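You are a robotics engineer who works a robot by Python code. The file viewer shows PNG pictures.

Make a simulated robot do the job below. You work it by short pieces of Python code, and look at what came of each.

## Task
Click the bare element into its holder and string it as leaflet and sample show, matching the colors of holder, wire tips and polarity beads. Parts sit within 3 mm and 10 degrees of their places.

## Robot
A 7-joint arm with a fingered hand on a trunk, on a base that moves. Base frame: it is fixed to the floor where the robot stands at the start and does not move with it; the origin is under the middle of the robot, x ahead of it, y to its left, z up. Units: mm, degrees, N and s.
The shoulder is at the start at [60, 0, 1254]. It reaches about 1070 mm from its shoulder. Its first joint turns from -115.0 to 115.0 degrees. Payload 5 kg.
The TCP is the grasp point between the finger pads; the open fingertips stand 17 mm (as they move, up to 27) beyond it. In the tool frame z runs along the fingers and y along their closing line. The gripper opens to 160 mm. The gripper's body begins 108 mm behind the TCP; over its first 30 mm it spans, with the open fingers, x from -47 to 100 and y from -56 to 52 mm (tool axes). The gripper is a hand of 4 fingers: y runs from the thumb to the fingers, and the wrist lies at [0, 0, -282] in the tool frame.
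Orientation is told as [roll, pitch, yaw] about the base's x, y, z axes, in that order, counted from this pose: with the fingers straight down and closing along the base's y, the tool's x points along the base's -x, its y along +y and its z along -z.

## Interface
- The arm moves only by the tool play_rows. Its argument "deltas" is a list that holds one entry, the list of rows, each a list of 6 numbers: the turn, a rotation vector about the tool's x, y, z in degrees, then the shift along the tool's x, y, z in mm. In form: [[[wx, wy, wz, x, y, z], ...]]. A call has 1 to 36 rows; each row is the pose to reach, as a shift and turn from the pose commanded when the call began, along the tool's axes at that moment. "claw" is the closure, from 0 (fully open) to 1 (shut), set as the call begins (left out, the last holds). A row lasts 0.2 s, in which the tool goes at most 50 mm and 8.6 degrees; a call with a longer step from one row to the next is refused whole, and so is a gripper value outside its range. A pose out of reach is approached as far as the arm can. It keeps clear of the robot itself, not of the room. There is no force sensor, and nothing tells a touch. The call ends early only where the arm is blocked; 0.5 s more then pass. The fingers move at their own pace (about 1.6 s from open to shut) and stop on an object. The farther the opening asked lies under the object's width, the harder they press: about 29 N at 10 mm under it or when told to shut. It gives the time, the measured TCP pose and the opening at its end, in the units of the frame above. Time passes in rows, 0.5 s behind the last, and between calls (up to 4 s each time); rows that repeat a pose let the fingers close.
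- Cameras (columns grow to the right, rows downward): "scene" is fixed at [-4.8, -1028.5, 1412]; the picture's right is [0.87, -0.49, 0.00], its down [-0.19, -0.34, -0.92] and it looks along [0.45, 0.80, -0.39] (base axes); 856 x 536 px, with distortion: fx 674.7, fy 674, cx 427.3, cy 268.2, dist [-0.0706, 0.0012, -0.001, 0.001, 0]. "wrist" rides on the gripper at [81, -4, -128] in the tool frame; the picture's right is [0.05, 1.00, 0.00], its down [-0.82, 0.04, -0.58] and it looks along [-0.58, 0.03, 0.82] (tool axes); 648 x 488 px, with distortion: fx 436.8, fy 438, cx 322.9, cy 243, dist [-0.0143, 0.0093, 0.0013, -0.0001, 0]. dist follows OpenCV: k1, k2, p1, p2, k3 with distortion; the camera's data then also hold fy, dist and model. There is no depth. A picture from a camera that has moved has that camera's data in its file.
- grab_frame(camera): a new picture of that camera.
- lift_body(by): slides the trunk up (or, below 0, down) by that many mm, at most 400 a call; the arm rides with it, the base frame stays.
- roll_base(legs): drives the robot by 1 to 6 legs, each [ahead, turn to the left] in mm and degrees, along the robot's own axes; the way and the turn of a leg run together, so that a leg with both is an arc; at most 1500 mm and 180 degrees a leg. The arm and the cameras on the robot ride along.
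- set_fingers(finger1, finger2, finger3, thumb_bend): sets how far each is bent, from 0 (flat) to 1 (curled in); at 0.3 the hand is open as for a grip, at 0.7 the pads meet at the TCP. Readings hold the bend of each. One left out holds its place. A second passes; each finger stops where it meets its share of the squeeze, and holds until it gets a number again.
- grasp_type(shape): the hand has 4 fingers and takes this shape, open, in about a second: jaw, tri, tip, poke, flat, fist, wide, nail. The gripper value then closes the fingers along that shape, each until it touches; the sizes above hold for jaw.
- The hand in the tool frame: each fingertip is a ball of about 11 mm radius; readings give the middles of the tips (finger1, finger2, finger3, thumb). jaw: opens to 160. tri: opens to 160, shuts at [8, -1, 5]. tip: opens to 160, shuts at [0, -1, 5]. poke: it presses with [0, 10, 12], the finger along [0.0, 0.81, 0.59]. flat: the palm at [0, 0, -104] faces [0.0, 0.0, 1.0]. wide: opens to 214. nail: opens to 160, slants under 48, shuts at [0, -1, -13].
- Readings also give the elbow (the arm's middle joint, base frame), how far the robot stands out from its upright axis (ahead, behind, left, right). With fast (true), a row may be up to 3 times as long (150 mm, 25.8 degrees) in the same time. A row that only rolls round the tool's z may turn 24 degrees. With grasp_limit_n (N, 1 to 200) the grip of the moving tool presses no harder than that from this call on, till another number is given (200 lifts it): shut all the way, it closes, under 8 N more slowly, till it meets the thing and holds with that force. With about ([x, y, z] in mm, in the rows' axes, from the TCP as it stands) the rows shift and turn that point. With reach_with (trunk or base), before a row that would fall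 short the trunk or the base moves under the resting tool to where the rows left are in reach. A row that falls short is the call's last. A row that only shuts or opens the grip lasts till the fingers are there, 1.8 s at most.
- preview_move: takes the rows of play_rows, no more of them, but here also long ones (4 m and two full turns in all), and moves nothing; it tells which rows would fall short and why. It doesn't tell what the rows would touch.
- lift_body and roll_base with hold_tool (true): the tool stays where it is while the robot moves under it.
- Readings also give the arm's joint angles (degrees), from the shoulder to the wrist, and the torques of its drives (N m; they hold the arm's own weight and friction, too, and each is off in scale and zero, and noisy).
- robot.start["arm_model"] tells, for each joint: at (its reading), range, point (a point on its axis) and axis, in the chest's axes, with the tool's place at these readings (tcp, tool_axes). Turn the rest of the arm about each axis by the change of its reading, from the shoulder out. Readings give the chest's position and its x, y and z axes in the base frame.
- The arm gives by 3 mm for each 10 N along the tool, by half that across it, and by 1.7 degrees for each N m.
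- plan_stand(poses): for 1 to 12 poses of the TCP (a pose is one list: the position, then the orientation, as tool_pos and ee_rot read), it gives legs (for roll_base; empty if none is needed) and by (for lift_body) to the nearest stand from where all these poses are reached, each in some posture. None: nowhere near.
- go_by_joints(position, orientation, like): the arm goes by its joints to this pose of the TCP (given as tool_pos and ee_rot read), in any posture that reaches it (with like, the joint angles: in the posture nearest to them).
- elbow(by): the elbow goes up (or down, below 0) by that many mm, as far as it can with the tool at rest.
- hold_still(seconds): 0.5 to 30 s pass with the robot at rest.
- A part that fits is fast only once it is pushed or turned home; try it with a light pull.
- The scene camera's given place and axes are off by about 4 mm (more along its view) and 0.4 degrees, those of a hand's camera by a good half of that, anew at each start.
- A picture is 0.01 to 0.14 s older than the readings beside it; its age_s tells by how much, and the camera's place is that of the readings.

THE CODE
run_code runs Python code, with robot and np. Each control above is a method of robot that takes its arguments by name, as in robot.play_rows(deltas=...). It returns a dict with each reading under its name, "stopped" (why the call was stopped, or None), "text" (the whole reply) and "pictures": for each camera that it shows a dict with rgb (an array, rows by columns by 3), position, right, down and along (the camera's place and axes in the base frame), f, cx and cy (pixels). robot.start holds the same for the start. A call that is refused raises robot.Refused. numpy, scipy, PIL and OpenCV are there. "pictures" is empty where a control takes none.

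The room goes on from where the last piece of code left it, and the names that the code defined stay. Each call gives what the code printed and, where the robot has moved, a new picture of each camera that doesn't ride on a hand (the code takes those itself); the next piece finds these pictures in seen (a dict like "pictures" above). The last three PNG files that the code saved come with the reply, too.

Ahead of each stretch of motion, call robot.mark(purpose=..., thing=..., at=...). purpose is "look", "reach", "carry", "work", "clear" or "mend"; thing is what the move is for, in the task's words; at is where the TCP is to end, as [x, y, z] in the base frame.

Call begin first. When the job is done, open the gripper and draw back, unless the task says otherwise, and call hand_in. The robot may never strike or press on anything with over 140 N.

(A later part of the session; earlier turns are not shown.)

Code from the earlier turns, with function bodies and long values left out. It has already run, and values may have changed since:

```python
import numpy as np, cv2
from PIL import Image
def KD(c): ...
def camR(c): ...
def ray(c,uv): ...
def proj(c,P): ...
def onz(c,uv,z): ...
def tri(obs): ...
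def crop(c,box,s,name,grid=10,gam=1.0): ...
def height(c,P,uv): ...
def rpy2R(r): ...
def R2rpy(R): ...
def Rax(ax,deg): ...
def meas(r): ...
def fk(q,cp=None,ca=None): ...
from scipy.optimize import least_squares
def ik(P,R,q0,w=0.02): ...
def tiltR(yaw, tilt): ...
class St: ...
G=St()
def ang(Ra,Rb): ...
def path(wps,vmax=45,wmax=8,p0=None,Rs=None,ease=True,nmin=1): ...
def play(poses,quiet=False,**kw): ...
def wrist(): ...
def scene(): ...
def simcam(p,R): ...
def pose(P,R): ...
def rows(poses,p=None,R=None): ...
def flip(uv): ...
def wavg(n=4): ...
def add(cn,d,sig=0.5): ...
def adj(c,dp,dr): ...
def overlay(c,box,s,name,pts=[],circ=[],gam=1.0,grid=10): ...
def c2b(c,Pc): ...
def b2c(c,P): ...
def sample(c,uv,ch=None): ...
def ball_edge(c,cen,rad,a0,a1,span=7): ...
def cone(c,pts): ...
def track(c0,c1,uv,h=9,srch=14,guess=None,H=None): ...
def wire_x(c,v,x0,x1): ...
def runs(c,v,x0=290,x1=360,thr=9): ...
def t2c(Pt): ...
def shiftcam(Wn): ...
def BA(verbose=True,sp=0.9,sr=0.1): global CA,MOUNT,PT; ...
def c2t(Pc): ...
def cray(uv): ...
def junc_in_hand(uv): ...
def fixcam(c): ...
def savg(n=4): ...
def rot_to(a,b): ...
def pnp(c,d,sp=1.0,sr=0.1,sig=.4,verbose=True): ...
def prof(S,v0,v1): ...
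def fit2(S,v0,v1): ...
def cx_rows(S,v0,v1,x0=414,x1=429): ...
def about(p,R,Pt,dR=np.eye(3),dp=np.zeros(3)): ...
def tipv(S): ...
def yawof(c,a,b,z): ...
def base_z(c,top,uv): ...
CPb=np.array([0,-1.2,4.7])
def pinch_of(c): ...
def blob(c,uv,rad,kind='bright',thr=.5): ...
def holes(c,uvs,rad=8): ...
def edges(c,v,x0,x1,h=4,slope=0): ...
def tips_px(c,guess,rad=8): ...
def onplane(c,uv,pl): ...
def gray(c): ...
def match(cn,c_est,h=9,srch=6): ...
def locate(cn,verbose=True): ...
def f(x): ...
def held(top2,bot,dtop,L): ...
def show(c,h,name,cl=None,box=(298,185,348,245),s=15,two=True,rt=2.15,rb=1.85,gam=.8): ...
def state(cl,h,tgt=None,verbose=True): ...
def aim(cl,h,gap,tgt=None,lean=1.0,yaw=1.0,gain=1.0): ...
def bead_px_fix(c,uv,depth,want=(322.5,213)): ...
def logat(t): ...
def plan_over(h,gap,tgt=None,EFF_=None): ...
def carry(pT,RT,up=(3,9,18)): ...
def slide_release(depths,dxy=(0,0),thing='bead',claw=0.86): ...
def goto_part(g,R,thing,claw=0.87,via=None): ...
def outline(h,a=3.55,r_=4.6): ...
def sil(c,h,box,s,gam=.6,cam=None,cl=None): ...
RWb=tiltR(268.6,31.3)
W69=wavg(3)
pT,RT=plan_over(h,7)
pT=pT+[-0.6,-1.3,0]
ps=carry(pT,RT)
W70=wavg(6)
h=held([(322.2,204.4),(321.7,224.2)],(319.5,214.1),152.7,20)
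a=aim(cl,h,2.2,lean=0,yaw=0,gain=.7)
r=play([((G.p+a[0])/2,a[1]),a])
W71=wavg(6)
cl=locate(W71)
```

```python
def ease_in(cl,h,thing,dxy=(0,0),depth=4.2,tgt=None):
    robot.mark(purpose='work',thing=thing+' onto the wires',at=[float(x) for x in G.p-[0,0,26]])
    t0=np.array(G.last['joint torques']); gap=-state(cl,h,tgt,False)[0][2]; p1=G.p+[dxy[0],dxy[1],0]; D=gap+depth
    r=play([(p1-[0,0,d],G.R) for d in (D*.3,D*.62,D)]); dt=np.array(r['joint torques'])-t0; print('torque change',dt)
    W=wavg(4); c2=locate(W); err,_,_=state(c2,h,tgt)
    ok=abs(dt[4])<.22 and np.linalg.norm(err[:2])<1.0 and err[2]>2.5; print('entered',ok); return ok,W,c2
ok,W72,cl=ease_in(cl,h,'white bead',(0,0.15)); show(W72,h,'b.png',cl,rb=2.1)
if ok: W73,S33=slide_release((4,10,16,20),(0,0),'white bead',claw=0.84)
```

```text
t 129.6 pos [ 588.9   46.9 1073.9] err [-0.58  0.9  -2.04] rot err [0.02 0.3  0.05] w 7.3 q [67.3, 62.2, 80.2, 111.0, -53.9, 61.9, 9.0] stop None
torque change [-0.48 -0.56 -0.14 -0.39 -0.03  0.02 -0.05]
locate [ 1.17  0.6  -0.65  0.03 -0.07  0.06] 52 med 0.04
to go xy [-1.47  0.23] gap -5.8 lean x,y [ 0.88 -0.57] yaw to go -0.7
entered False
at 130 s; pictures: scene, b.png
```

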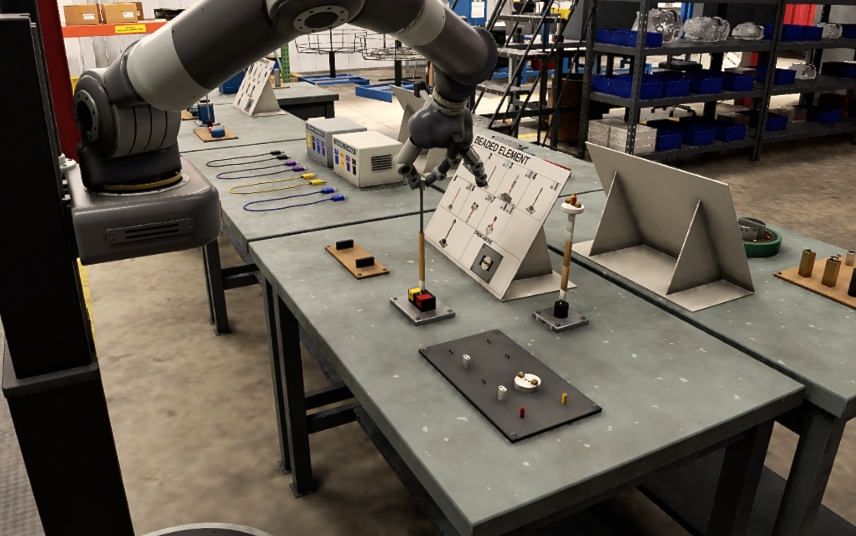

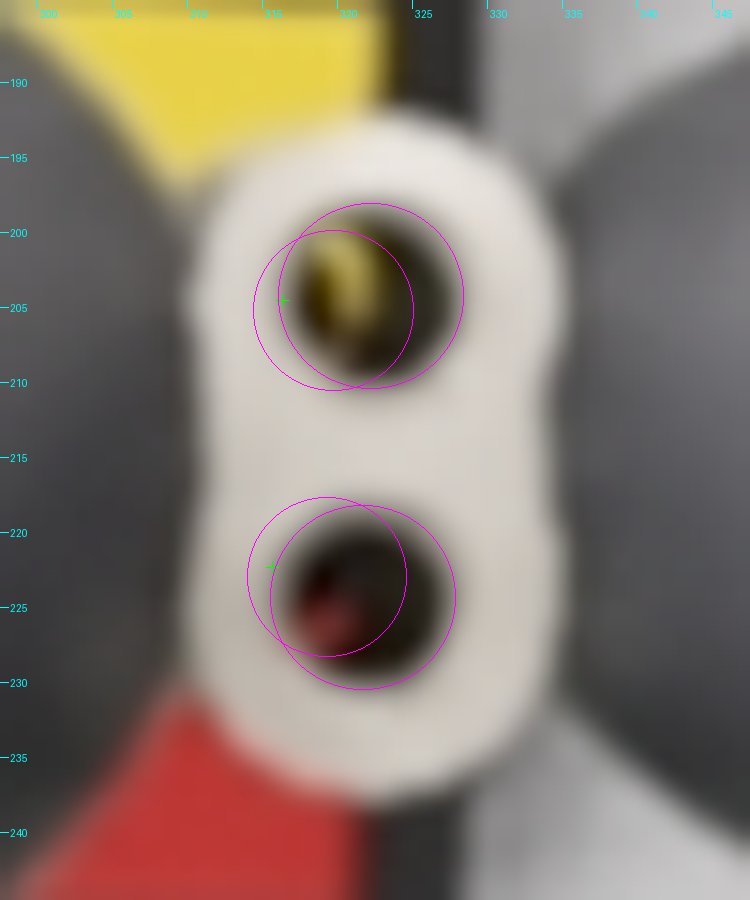

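```python
import inspect
robot.mark(purpose='work',thing='white bead down the wires',at=[float(x) for x in G.p+[-0.9,0,-18]])
Wb,S=slide_release((4,10,15,18),(-0.9,0),'white bead',claw=0.84)
```

```text
t 130.8 pos [ 587.9   45.8 1054.7] err [-0.68 -0.2  -3.24] rot err [ 0.11  0.21 -0.  ] w 7.3 q [66.8, 64.2, 78.6, 111.6, -56.0, 60.1, 10.1] stop None
[0.04, -12.17, 12.8, -4.37, 0.7, -0.09, 0.1]
t 132.3 pos [ 588.1   45.7 1054.9] err [-0.48 -0.3  -3.04] rot err [ 0.01  0.21 -0.  ] w 25.0 q [66.8, 64.2, 78.6, 111.6, -56.0, 60.1, 10.1] stop None
locate [ 0.5   0.58 -1.04  0.06  0.03  0.02] 53 med 0.06
tips expected [320.79 202.11 320.06 222.21]
at 132 s; pictures: scene, a.png
```

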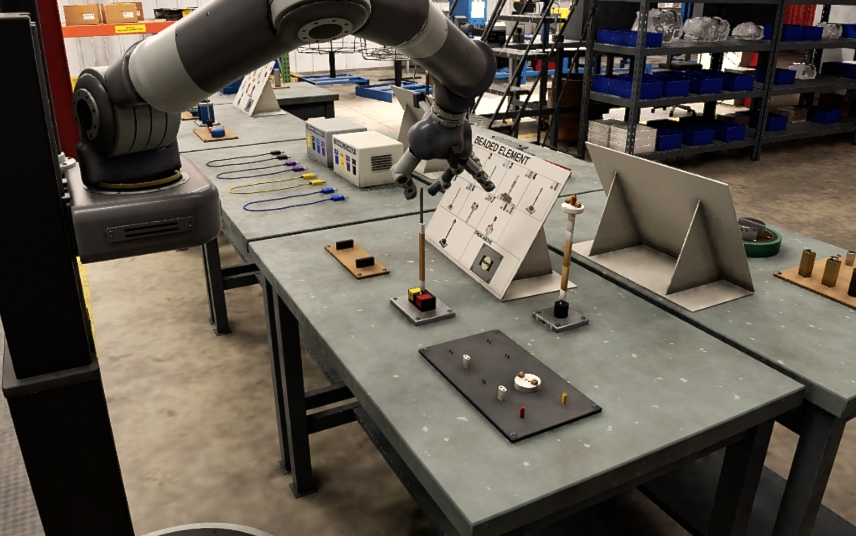

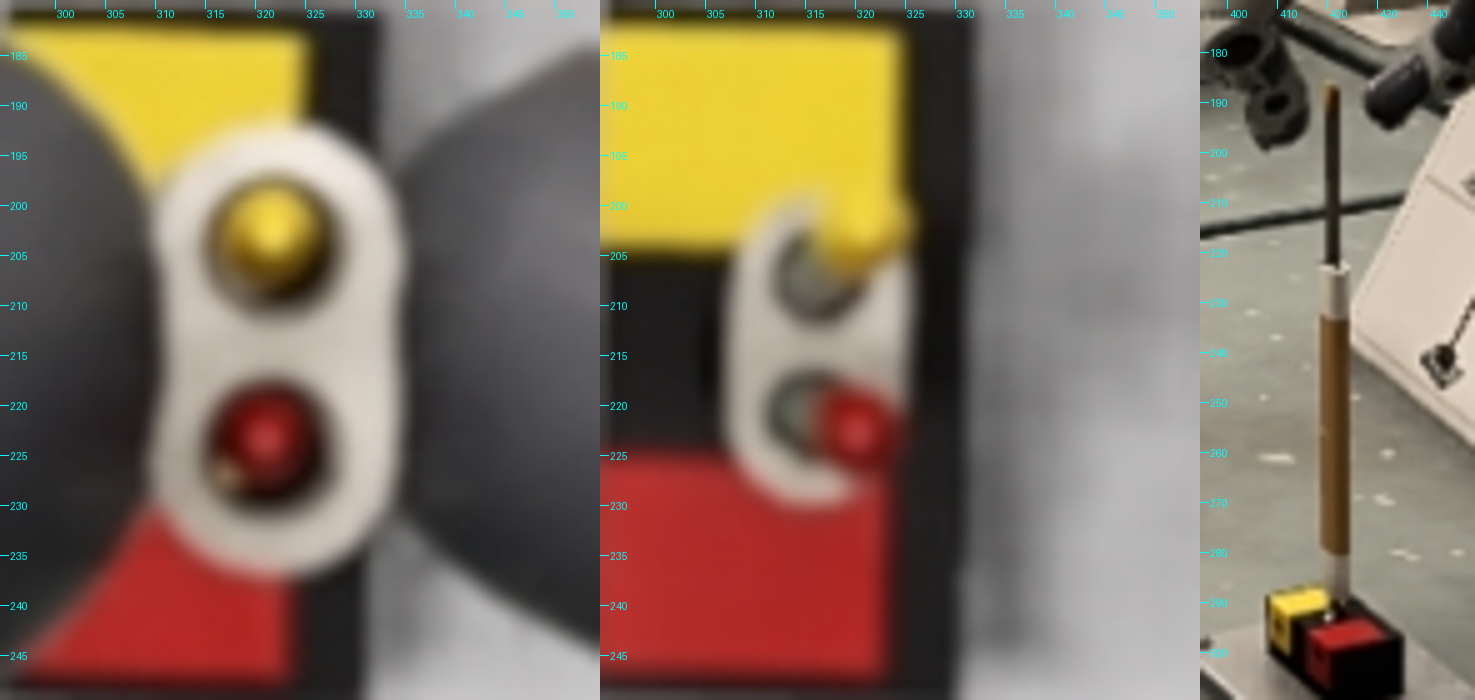

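```python
print({k:np.round(v,1) for k,v in PT.items() if k in('w2top','w4top','w1top','disc','redtop','yeltop')})
print('tips',tipv(S))
g=np.array([PT['w2top'][0]+0.6,PT['w2top'][1]-0.5,824.3])
r=goto_part(g,RWb,'white bead',claw=0.84)
W=wavg(4); c=fixcam(W)
uv=proj(c,[PT['w2top']])[0]; print('pred',uv)
b=blob(W,uv,(22,32)); print(b,152.3*np.sqrt(1030/b[2]))
crop(W,(270,160,380,270),8,'a.png',grid=10)
```

```text
{'redtop': array([ 535.4, -359.7,  824.9]), 'yeltop': array([ 615.4, -362.1,  824.9]), 'w4top': array([ 537. , -304.8,  828. ]), 'disc': array([ 594.4, -294.3,  819.7]), 'w1top': array([ 542.3, -140.1,  828. ]), 'w2top': array([ 539.9, -194.9,  828. ])}
tips (np.float64(188.33132530120483), np.float64(420.3433734939759))
11 every row is in reach
fingertips at the last pose, as now bent (base frame): [[665.0, -182.0, 855.0], [564.0, -194.0, 821.0], [665.0, -234.0, 824.0], [516.0, -195.0, 824.0]]
t 135.0 pos [ 539.1 -197.3  827.1] err [-2.54  0.57 -1.22] rot err [ 0.11  0.25 -0.24] w 26.1 q [77.9, 83.8, 58.8, 92.3, -65.0, 66.4, -26.3] stop None
pred [326.05 208.35]
(array([327.72, 210.74]), np.float64(-2.706052946402932), 1026.32) 152.57280112201144
at 135 s; pictures: scene, a.png
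```

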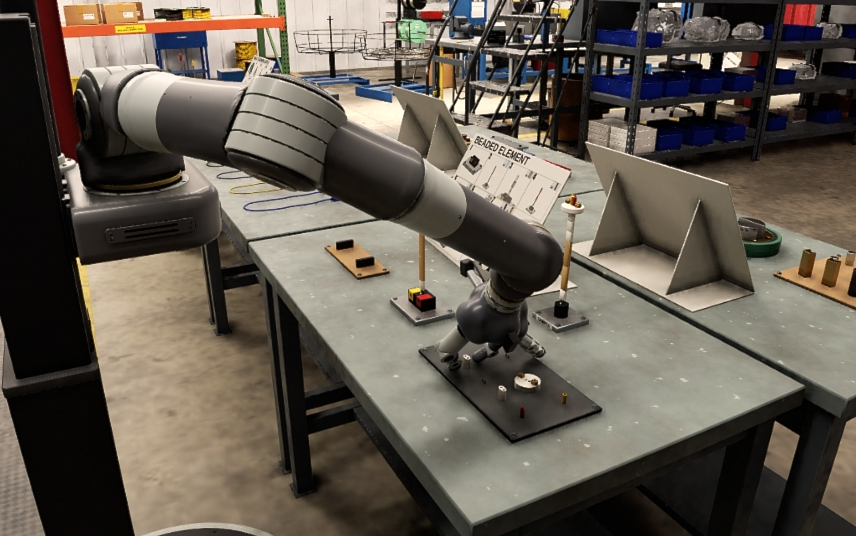

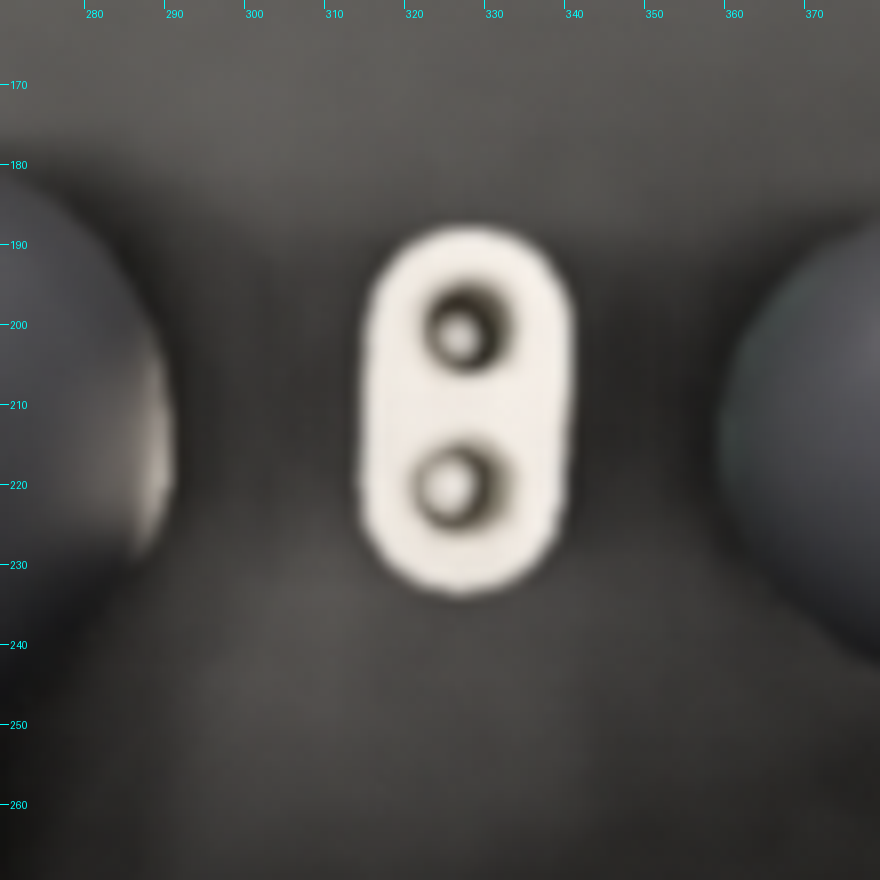

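```python
robot.mark(purpose='reach',thing='white bead',at=[float(x) for x in G.p+[0.8,0.4,0]])
r=play([(G.p+[0.8,0.4,0],G.R)]*3,claw=1.0,grasp_limit_n=6)
W=wavg(4)
b=blob(W,(323,213),(18,32)); print(b,152.3*np.sqrt(1030/b[2]))
crop(W,(293,180,353,248),14,'a.png',grid=5)
```

```text
t 136.1 pos [ 539.5 -197.9  828.3] err [-2.94 -0.43 -0.02] rot err [ 0.02  0.68 -0.08] w 1.9 q [77.6, 83.7, 58.8, 92.0, -64.9, 66.8, -26.3] stop None
(array([318.25, 209.48]), np.float64(-2.579872821934251), 994.28) 155.0115874625397
at 136 s; pictures: scene, a.png
```

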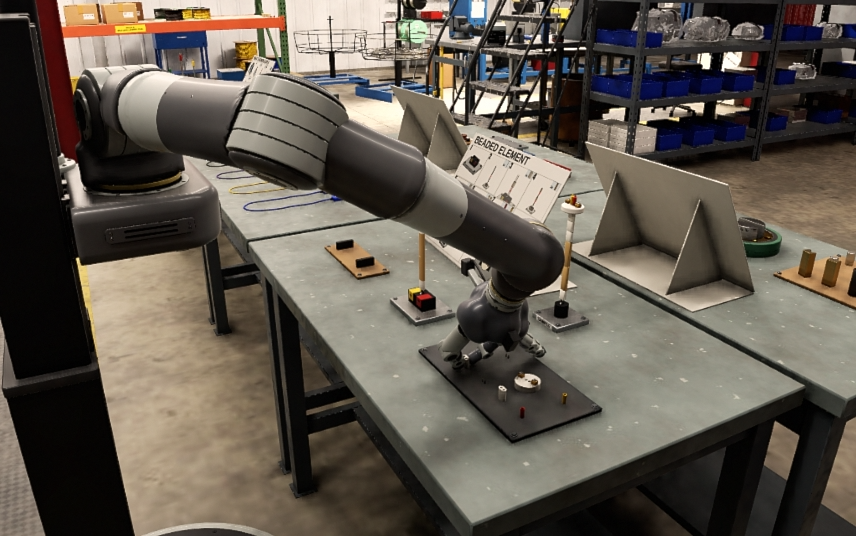

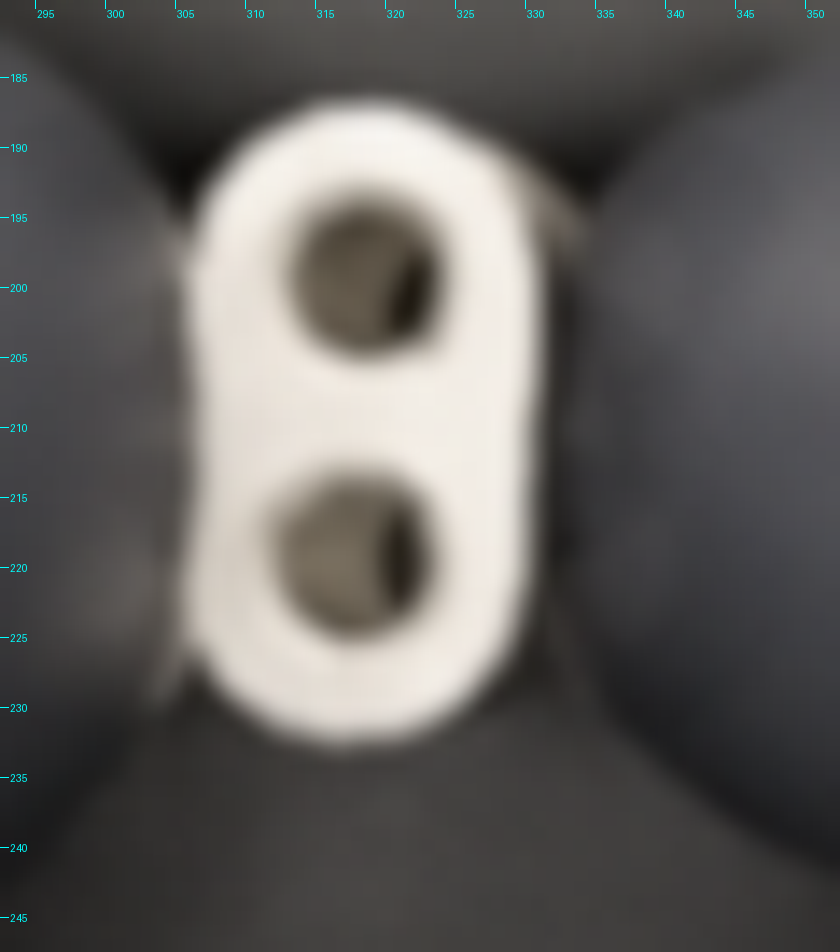

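```python
h=held([(321.6,200),(321,220)],(320,210),154.5,20)
pT,RT=plan_over(h,7); pT=pT+[-0.6,-1.3,0]
ps=carry(pT,RT)
ps=[(p+np.array([1.5,0.3,0])*(1 if i<3 else 0),R) for i,(p,R) in enumerate(ps)]
print(len(ps),robot.preview_move(deltas=[rows(ps)])['text'])
robot.mark(purpose='carry',thing='white bead',at=[float(x) for x in pT])
r=play(ps)
W=wavg(4); cl=locate(W); state(cl,h); show(W,h,'a.png',cl,box=(296,180,348,242))
```

```text
15 every row is in reach
fingertips at the last pose, as now bent (base frame): [[712.0, 55.0, 1118.0], [600.0, 47.0, 1084.0], [711.0, 4.0, 1087.0], [570.0, 48.0, 1085.0]]
t 140.1 pos [ 586.6   45.  1090.6] err [-1.71  1.27 -0.08] rot err [-0.11  0.24  0.23] w 4.0 q [67.8, 59.8, 81.2, 111.0, -52.7, 63.4, 9.0] stop None
locate [ 0.    0.99 -0.97  0.02 -0.03 -0.07] 53 med 0.04
to go xy [1.35 1.24] gap 8.7 lean x,y [0.14 0.1 ] yaw to go 0.0
at 140 s; pictures: scene, a.png
```

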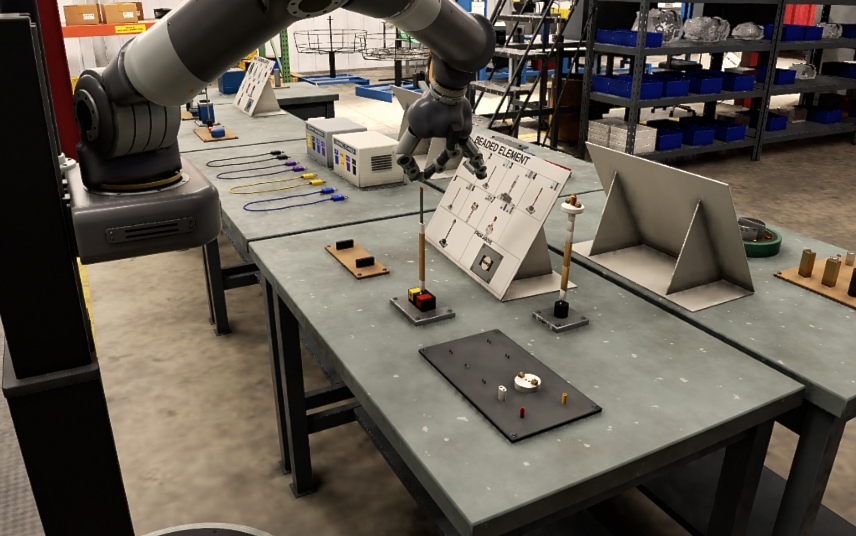

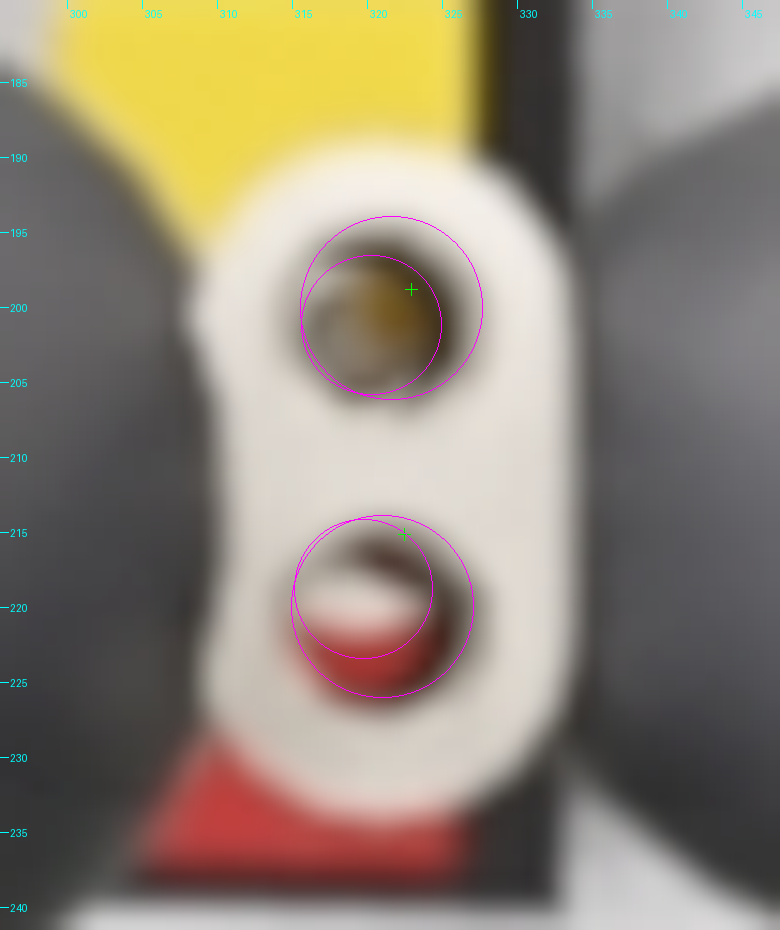

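```python
h=held([(321.0,201.2),(320.8,221.3)],(319.3,211.6),153.3,20)
state(cl,h)
p,R=aim(cl,h,2.3,gain=.7,lean=.7)
print(p-G.p,ang(R,G.R))
r=play(path([(p,R)],nmin=2))
W=wavg(4); cl=locate(W); state(cl,h); show(W,h,'a.png',cl,box=(296,180,348,242))
```

```text
to go xy [1.66 1.86] gap 9.9 lean x,y [0.53 0.66] yaw to go -1.1
[ 0.97  1.12 -7.6 ] 1.2429283598087426
t 141.0 pos [ 588.3   46.3 1083.9] err [-0.99  1.45  0.82] rot err [ 0.03  0.41 -0.08] w 4.0 q [68.2, 60.9, 81.0, 111.8, -53.3, 61.4, 11.2] stop None
locate [ 0.09 -0.38  0.58 -0.01 -0.05  0.04] 52 med 0.05
to go xy [0.09 0.31] gap 2.5 lean x,y [ 0.34 -0.08] yaw to go 0.4
at 141 s; pictures: scene, a.png
```

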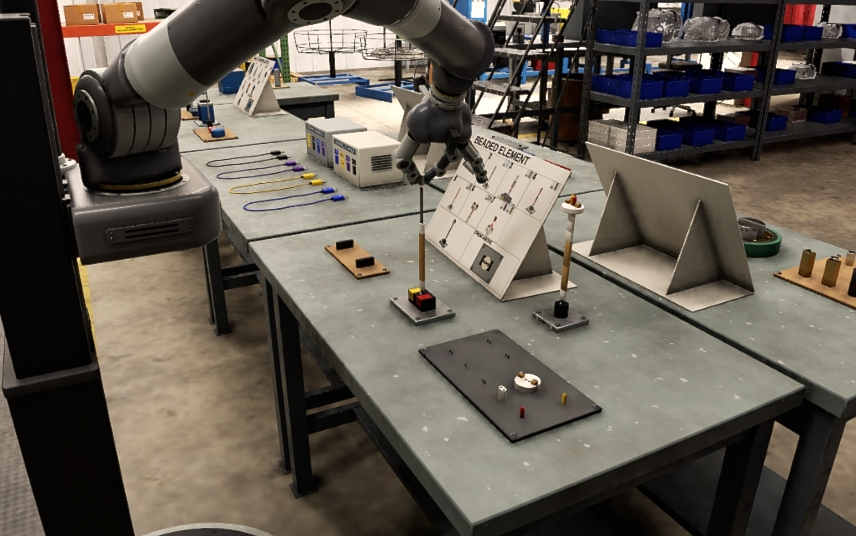

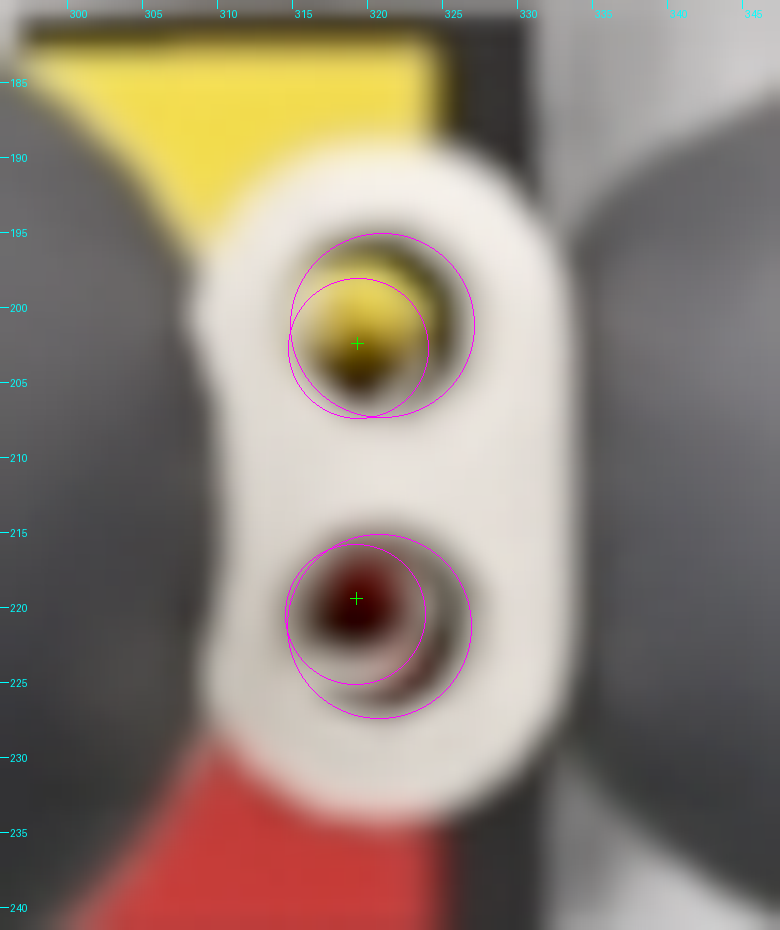

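```python
ok,W,cl=ease_in(cl,h,'white bead',dxy=(-0.2,0.0),depth=4.2)
show(W,h,'b.png',cl,box=(296,180,348,242),s=10)
if ok:
    Wb,S=slide_release((4,10,15,19),(0,0),'white bead',claw=0.84); print(tipv(S))
```

```text
t 141.8 pos [ 587.6   46.4 1076.7] err [-1.49  1.55  0.36] rot err [ 0.02  0.33 -0.13] w 4.0 q [67.9, 61.3, 80.3, 112.0, -53.5, 60.6, 11.2] stop None
torque change [-0.14  0.28 -0.42  0.42  0.   -0.02 -0.02]
locate [-0.15  0.08 -2.13  0.07  0.04 -0.01] 52 med 0.05
to go xy [0.25 0.53] gap -4.9 lean x,y [ 0.31 -0.09] yaw to go 0.3
entered True
t 142.9 pos [ 589.    45.5 1056. ] err [-0.09  0.65 -1.34] rot err [ 0.12  0.32 -0.03] w 3.9 q [67.0, 62.4, 78.1, 112.1, -54.2, 58.6, 11.5] stop None
[0.11, -11.93, 12.75, -4.62, 0.65, -0.1, 0.15]
t 144.6 pos [ 589.3   45.5 1056.4] err [ 0.21  0.65 -0.94] rot err [ 0.02  0.24 -0.18] w 22.4 q [67.0, 62.4, 78.1, 112.1, -54.2, 58.6, 11.6] stop None
locate [ 0.47  1.19 -0.57  0.03  0.04 -0.09] 52 med 0.05
tips expected [317.8  199.63 317.74 219.59]
(np.float64(188.6813186813187), np.float64(420.84615384615387))
at 145 s; pictures: scene, b.png, a.png
```

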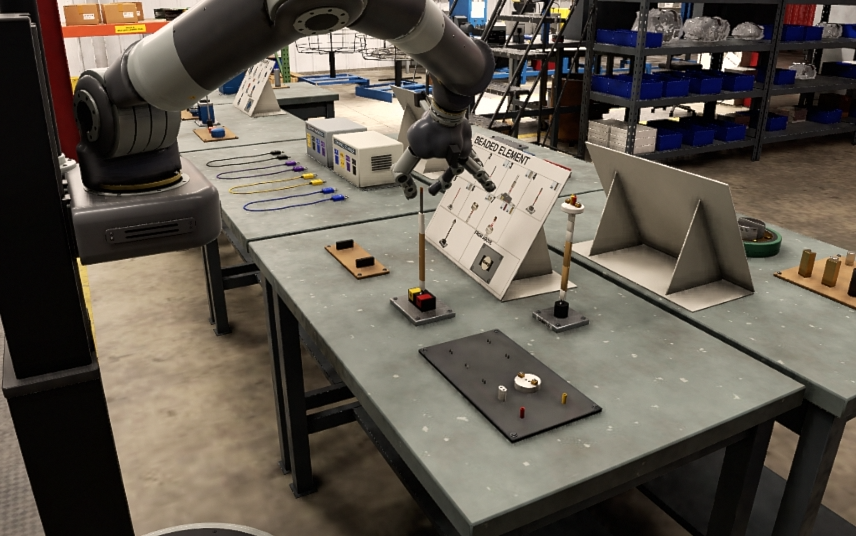

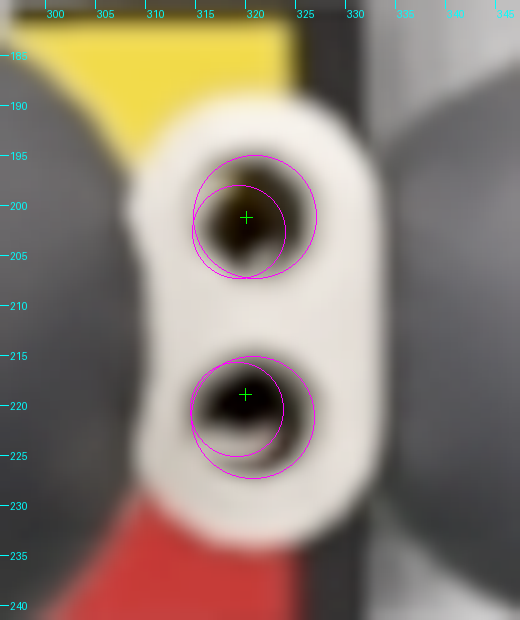

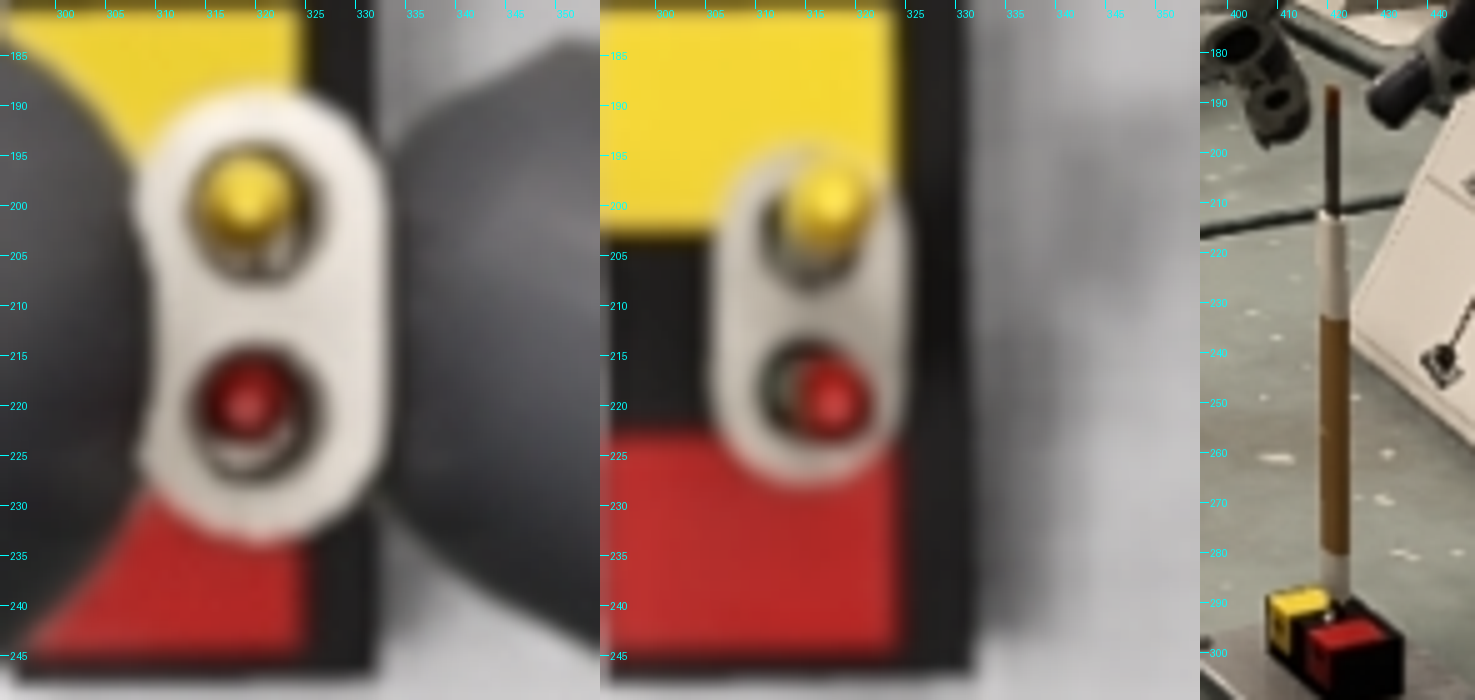

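```python
S=savg(8); W=wavg(4)
crop(S,(380,110,510,215),9,'a.png',grid=10,gam=.6)
Image.fromarray((255*(W['rgb']/255.)**.7).astype(np.uint8)).resize((1296,976)).save('b.png')
print({k:v for k,v in G.last.items() if k not in('pictures','text')})
print(CPb, G.R@CPb)
```

```text
{'stopped': None, 'time_s': 144.6, 'tool_pos': [589.3, 45.5, 1056.4], 'ee_rot': [0.4, 31.5, -94.3], 'grip_width': 22.4, 'shape': 'tip', 'bend': [0.02, 0.64, 0.02, 0.64], 'fingertips': [[29.8, 124.2, -15.3], [-0.3, 22.6, 6.8], [-30.4, 123.9, -14.9], [0.4, -24.3, 4.9]], 'joint angles': [67.0, 62.4, 78.1, 112.1, -54.2, 58.6, 11.6], 'joint torques': [-0.06, -11.67, 12.61, -4.69, 0.81, 0.0, 0.07], 'elbow': [231.6, -302.7, 1428.4], "joints allow a turn about the tool's z of": [300.0, -190.0], 'trunk travel left (down, up)': [-863.0, 127.0], 'robot x, y, heading': [-0.7, 3.7, -0.0], 'stands out': [730.0, 301.0, 345.0, 393.0], 'chest position': [26.7, 1.1, 1257.8], 'chest axes': [[0.9998, 0.0, -0.022], [0.0, 1.0, 0.0001], [0.022, -0.0001, 0.9998]]}
[ 0.  -1.2  4.7] [-0.97  2.54 -4.02]
at 145 s; pictures: a.png, b.png
```

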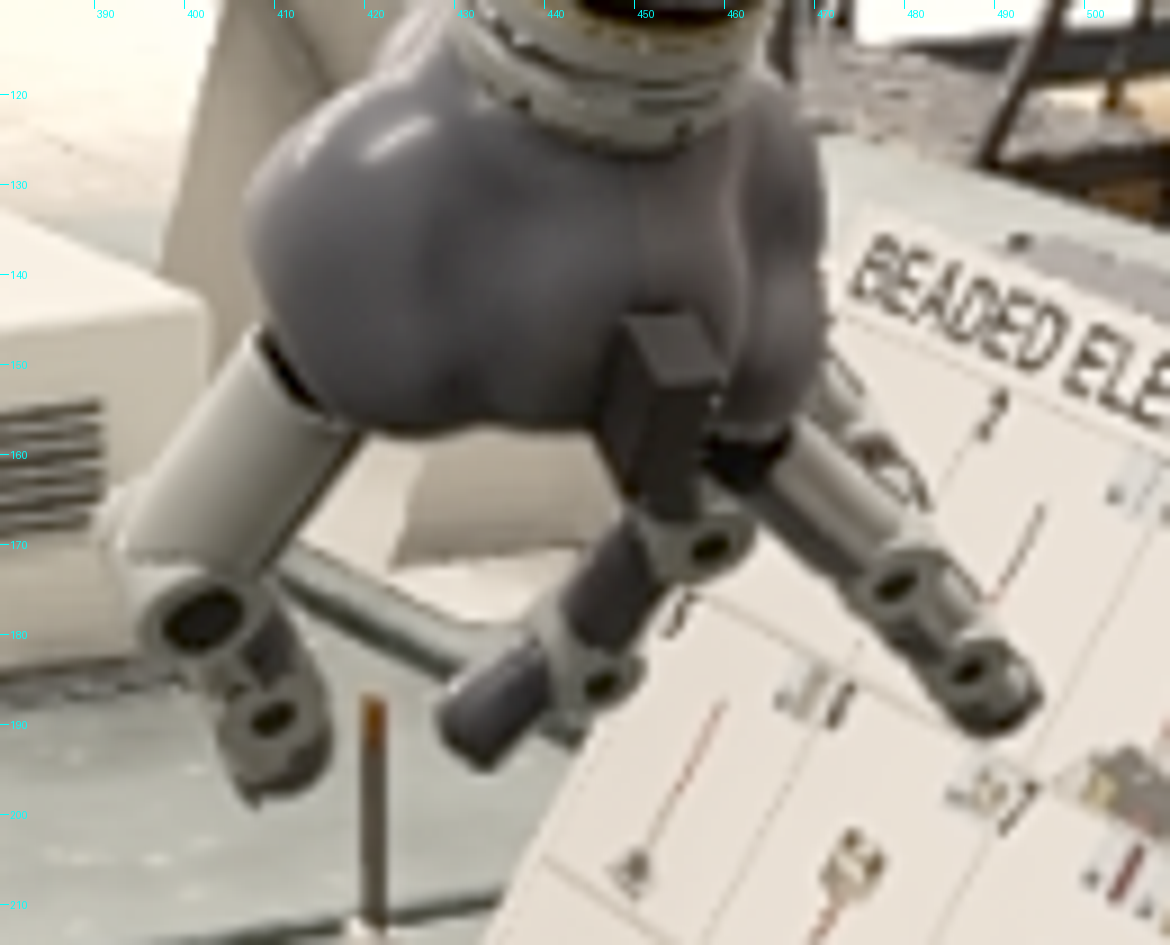

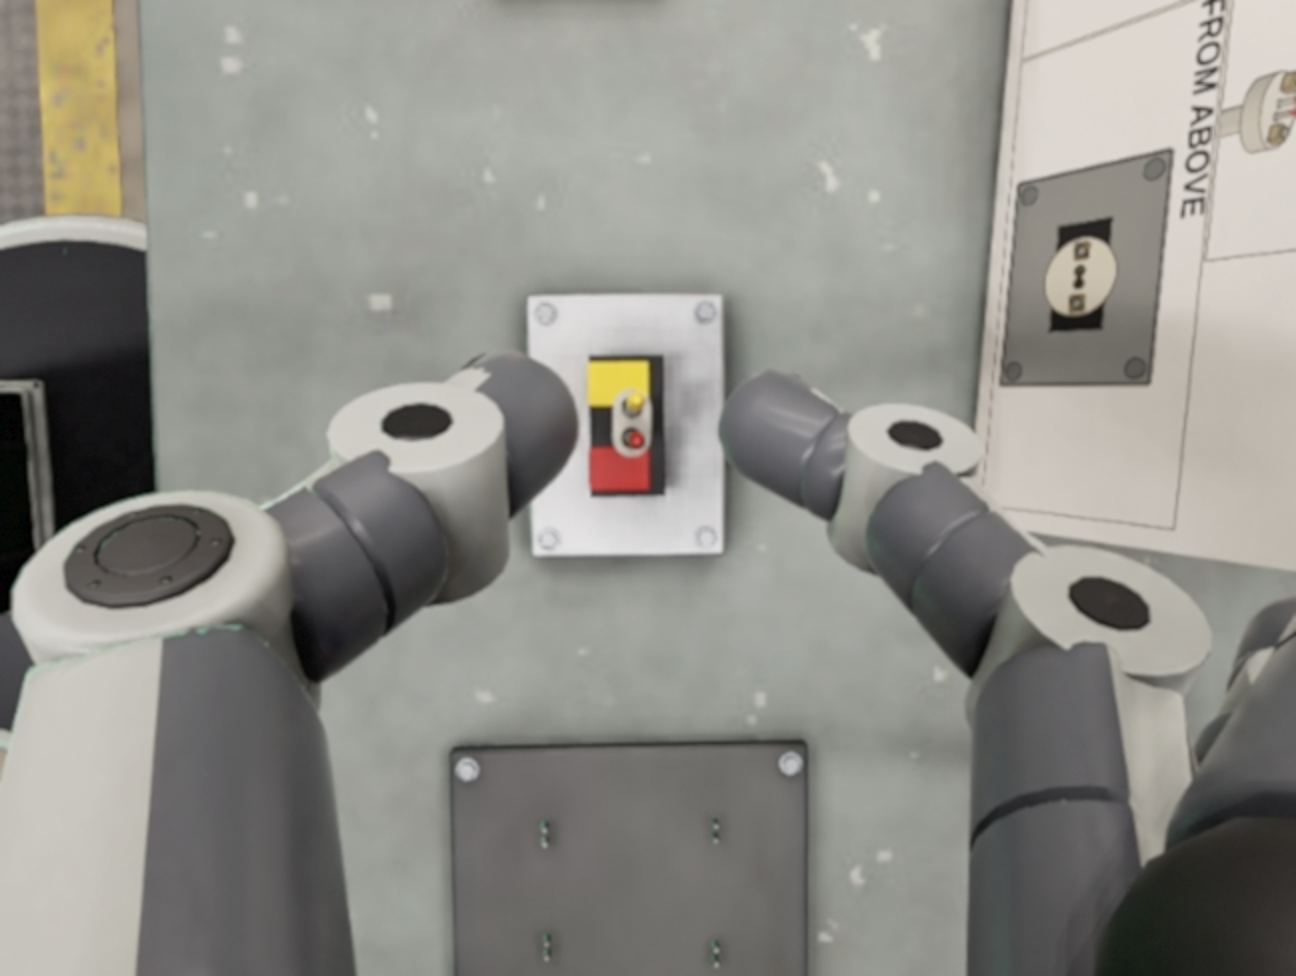

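```python
cl=locate(W); pm,Rm=meas(G.last)
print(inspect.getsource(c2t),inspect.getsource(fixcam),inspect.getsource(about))
cS=CA['S']
def jt(uw,us):
    def f(x):
        a=pm+Rm@[x[2],x[0],x[1]]; b=pm+Rm@[-x[2],x[0],x[1]]
        return np.r_[proj(fixcam(W),[a])[0]-uw,(proj(cS,[b])[0]-us)*2]
    s=least_squares(f,[30,-10,12]); return s.x,s.fun
J={}
for n,uw,us in [('fDIP',(457.5,217.5),(446.3,185.2)),('fPIP',(554.5,301.5),(458.3,170)),('tDIP',(208,211),(409.7,189.1)),('tPIP',(74,277),(401.8,177.8))]:
    J[n],res=jt(uw,us); print(n,J[n],res)
print(proj(cS,[pm+Rm@np.array(t) for t in G.last['fingertips']]))
```

```text
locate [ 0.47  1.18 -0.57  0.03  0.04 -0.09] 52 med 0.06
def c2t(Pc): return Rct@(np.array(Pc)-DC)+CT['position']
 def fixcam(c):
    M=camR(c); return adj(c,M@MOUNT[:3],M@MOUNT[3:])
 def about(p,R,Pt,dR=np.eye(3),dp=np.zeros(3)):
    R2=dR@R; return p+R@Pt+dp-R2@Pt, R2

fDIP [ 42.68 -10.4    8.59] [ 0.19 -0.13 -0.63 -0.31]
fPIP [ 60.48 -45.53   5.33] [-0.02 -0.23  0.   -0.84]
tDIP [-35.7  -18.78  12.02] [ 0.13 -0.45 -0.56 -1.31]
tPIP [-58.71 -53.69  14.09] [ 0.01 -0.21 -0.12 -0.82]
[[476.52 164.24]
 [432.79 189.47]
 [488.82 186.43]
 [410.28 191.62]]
at 145 s; pictures: none, as the robot has not moved
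```

```python
g=np.array([PT['w4top'][0]+1.8,PT['w4top'][1]+0.0,825.0])
r=goto_part(g,RWb,'white bead',claw=0.875)
W=wavg(4); c=fixcam(W); W_w4=W
uv=proj(c,[PT['w4top']])[0]; print('pred',uv)
b=blob(W,uv,(18,32)); print(b,152.3*np.sqrt(1030/b[2]))
crop(W,(250,140,480,320),5,'a.png',grid=10)
```

```text
13 every row is in reach
fingertips at the last pose, as now bent (base frame): [[663.0, -292.0, 856.0], [562.0, -304.0, 822.0], [662.0, -343.0, 825.0], [514.0, -304.0, 824.0]]
t 147.6 pos [ 538.3 -308.5  827.7] err [-1.6  -1.27 -1.32] rot err [ 0.51  0.33 -0.09] w 19.7 q [77.7, 85.7, 57.7, 75.0, -64.1, 79.7, -44.8] stop None
pred [322.3  211.41]
(array([319.23, 211.1 ]), np.float64(-2.4213917828169644), 1016.84) 153.28236929610804
at 148 s; pictures: scene, a.png
```

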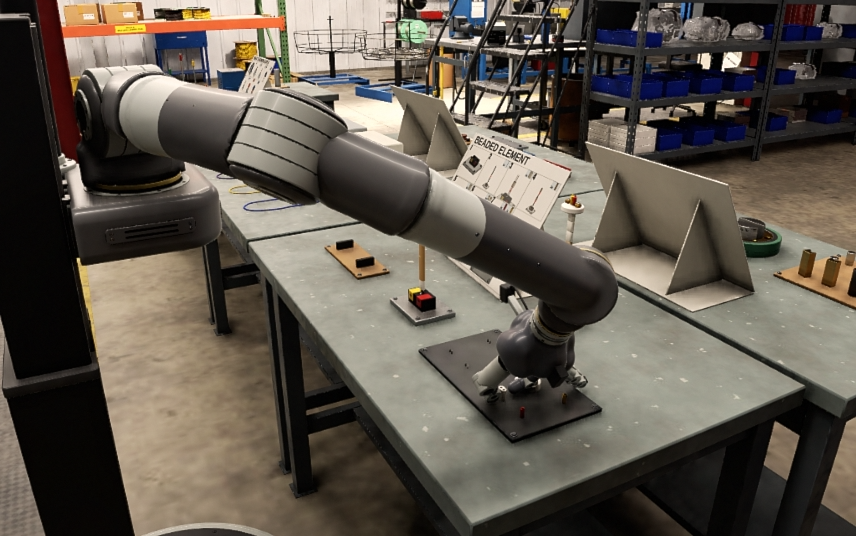

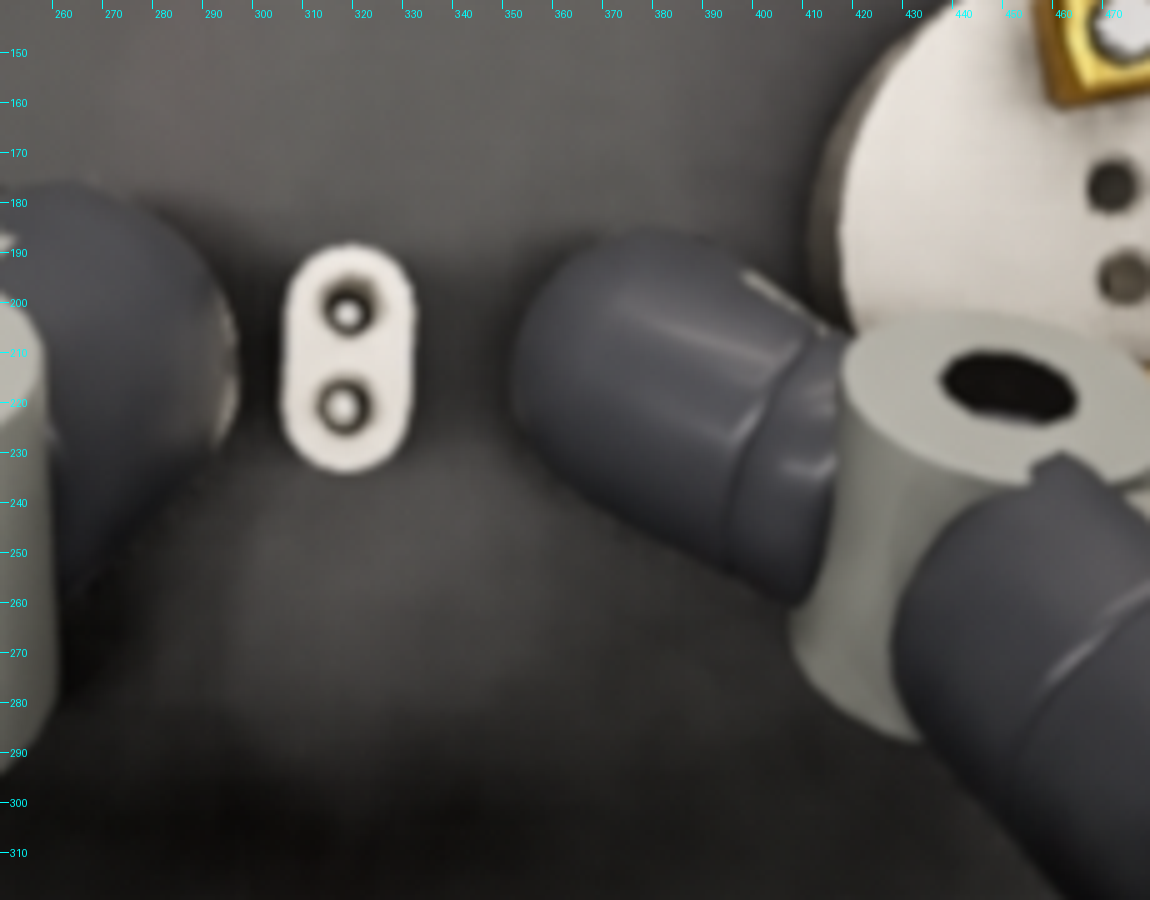

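```python
r=play([(G.p+[-0.4,0.2,0],G.R)]*2,claw=1.0,grasp_limit_n=6)
W=wavg(3)
b=blob(W,(321,212),(18,32)); d=152.3*np.sqrt(1030/b[2]); print(b,d,r['fingertips'])
crop(W,(293,180,353,248),10,'b.png',grid=5)
if abs(b[0][0]-321)<3 and abs(b[0][1]-212)<4 and abs(d-153.5)<3:
    h=held([(321.2,201.2),(320.8,221.3)],(319.3,211.6),153.8,20)
    pT,RT=plan_over(h,6.5); pT=pT+[-0.3,-1.0,0]
    ps=carry(pT,RT)
    t=robot.preview_move(deltas=[rows(ps)])['text']; print(len(ps),t); assert t.startswith('every')
    robot.mark(purpose='carry',thing='white bead',at=[float(x) for x in pT])
    r=play(ps)
    W=wavg(4); cl=locate(W); state(cl,h); show(W,h,'a.png',cl,box=(296,180,348,242))
```

```text
t 149.3 pos [ 538.6 -309.1  828.6] err [-0.9  -2.07 -0.42] rot err [ 0.1  -0.17 -0.1 ] w 4.3 q [78.0, 85.5, 57.8, 75.7, -64.1, 78.8, -44.3] stop None
(array([323.4 , 210.85]), np.float64(0.18914969088942288), 934.72) 159.87396577425037 [[30.1, 107.7, -2.4], [0.4, 12.6, 6.0], [-29.8, 111.0, -3.6], [0.5, -16.2, 3.8]]
at 149 s; pictures: scene, b.png
```

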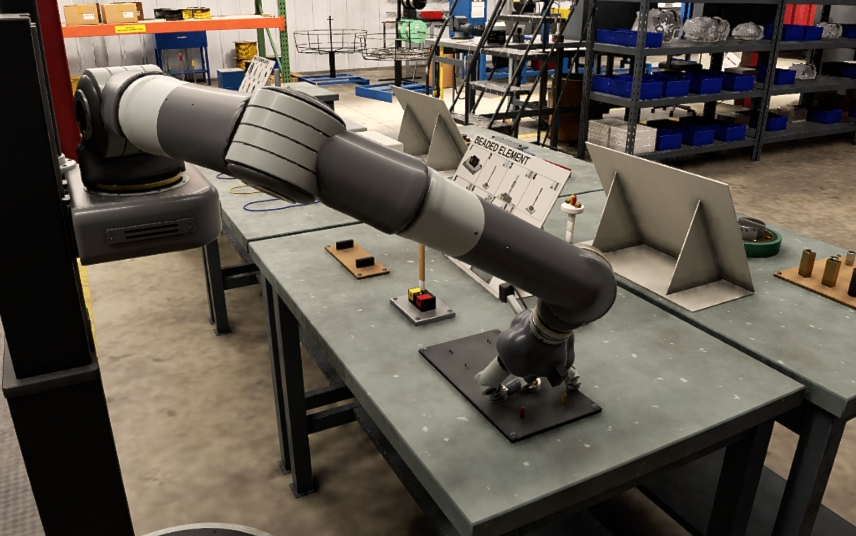

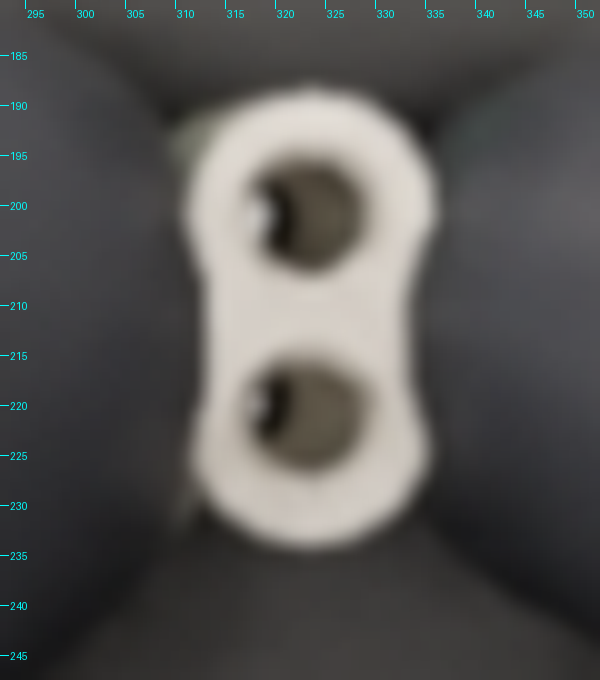

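```python
h=held([(321.6,201.0),(321.4,221.1)],(319.3,211.4),153.5,20)
pT,RT=plan_over(h,6.5); pT=pT+[-0.3,-1.0,0]
ps=carry(pT,RT,up=(4,11,22))
ps=[(p+np.array([-0.6,0,0])*(1 if i<3 else 0),R) for i,(p,R) in enumerate(ps)]
t=robot.preview_move(deltas=[rows(ps)])['text']; print(len(ps),t); assert t.startswith('every')
robot.mark(purpose='carry',thing='white bead',at=[float(x) for x in pT])
r=play(ps)
W=wavg(4); cl=locate(W); state(cl,h); show(W,h,'a.png',cl,box=(296,180,348,242))
```

```text
17 every row is in reach
fingertips at the last pose, as now bent (base frame): [[697.0, 61.0, 1108.0], [600.0, 47.0, 1083.0], [697.0, 9.0, 1078.0], [572.0, 48.0, 1085.0]]
t 153.2 pos [ 587.3   45.1 1086.9] err [-1.15  0.75 -2.24] rot err [-0.27  0.28  0.4 ] w 3.9 q [68.7, 59.7, 80.9, 112.2, -51.9, 60.5, 10.0] stop None
locate [ 0.06  0.37 -0.83  0.01  0.02  0.01] 52 med 0.05
to go xy [0.08 2.45] gap 6.1 lean x,y [0.09 0.07] yaw to go 0.0
at 153 s; pictures: scene, a.png
```

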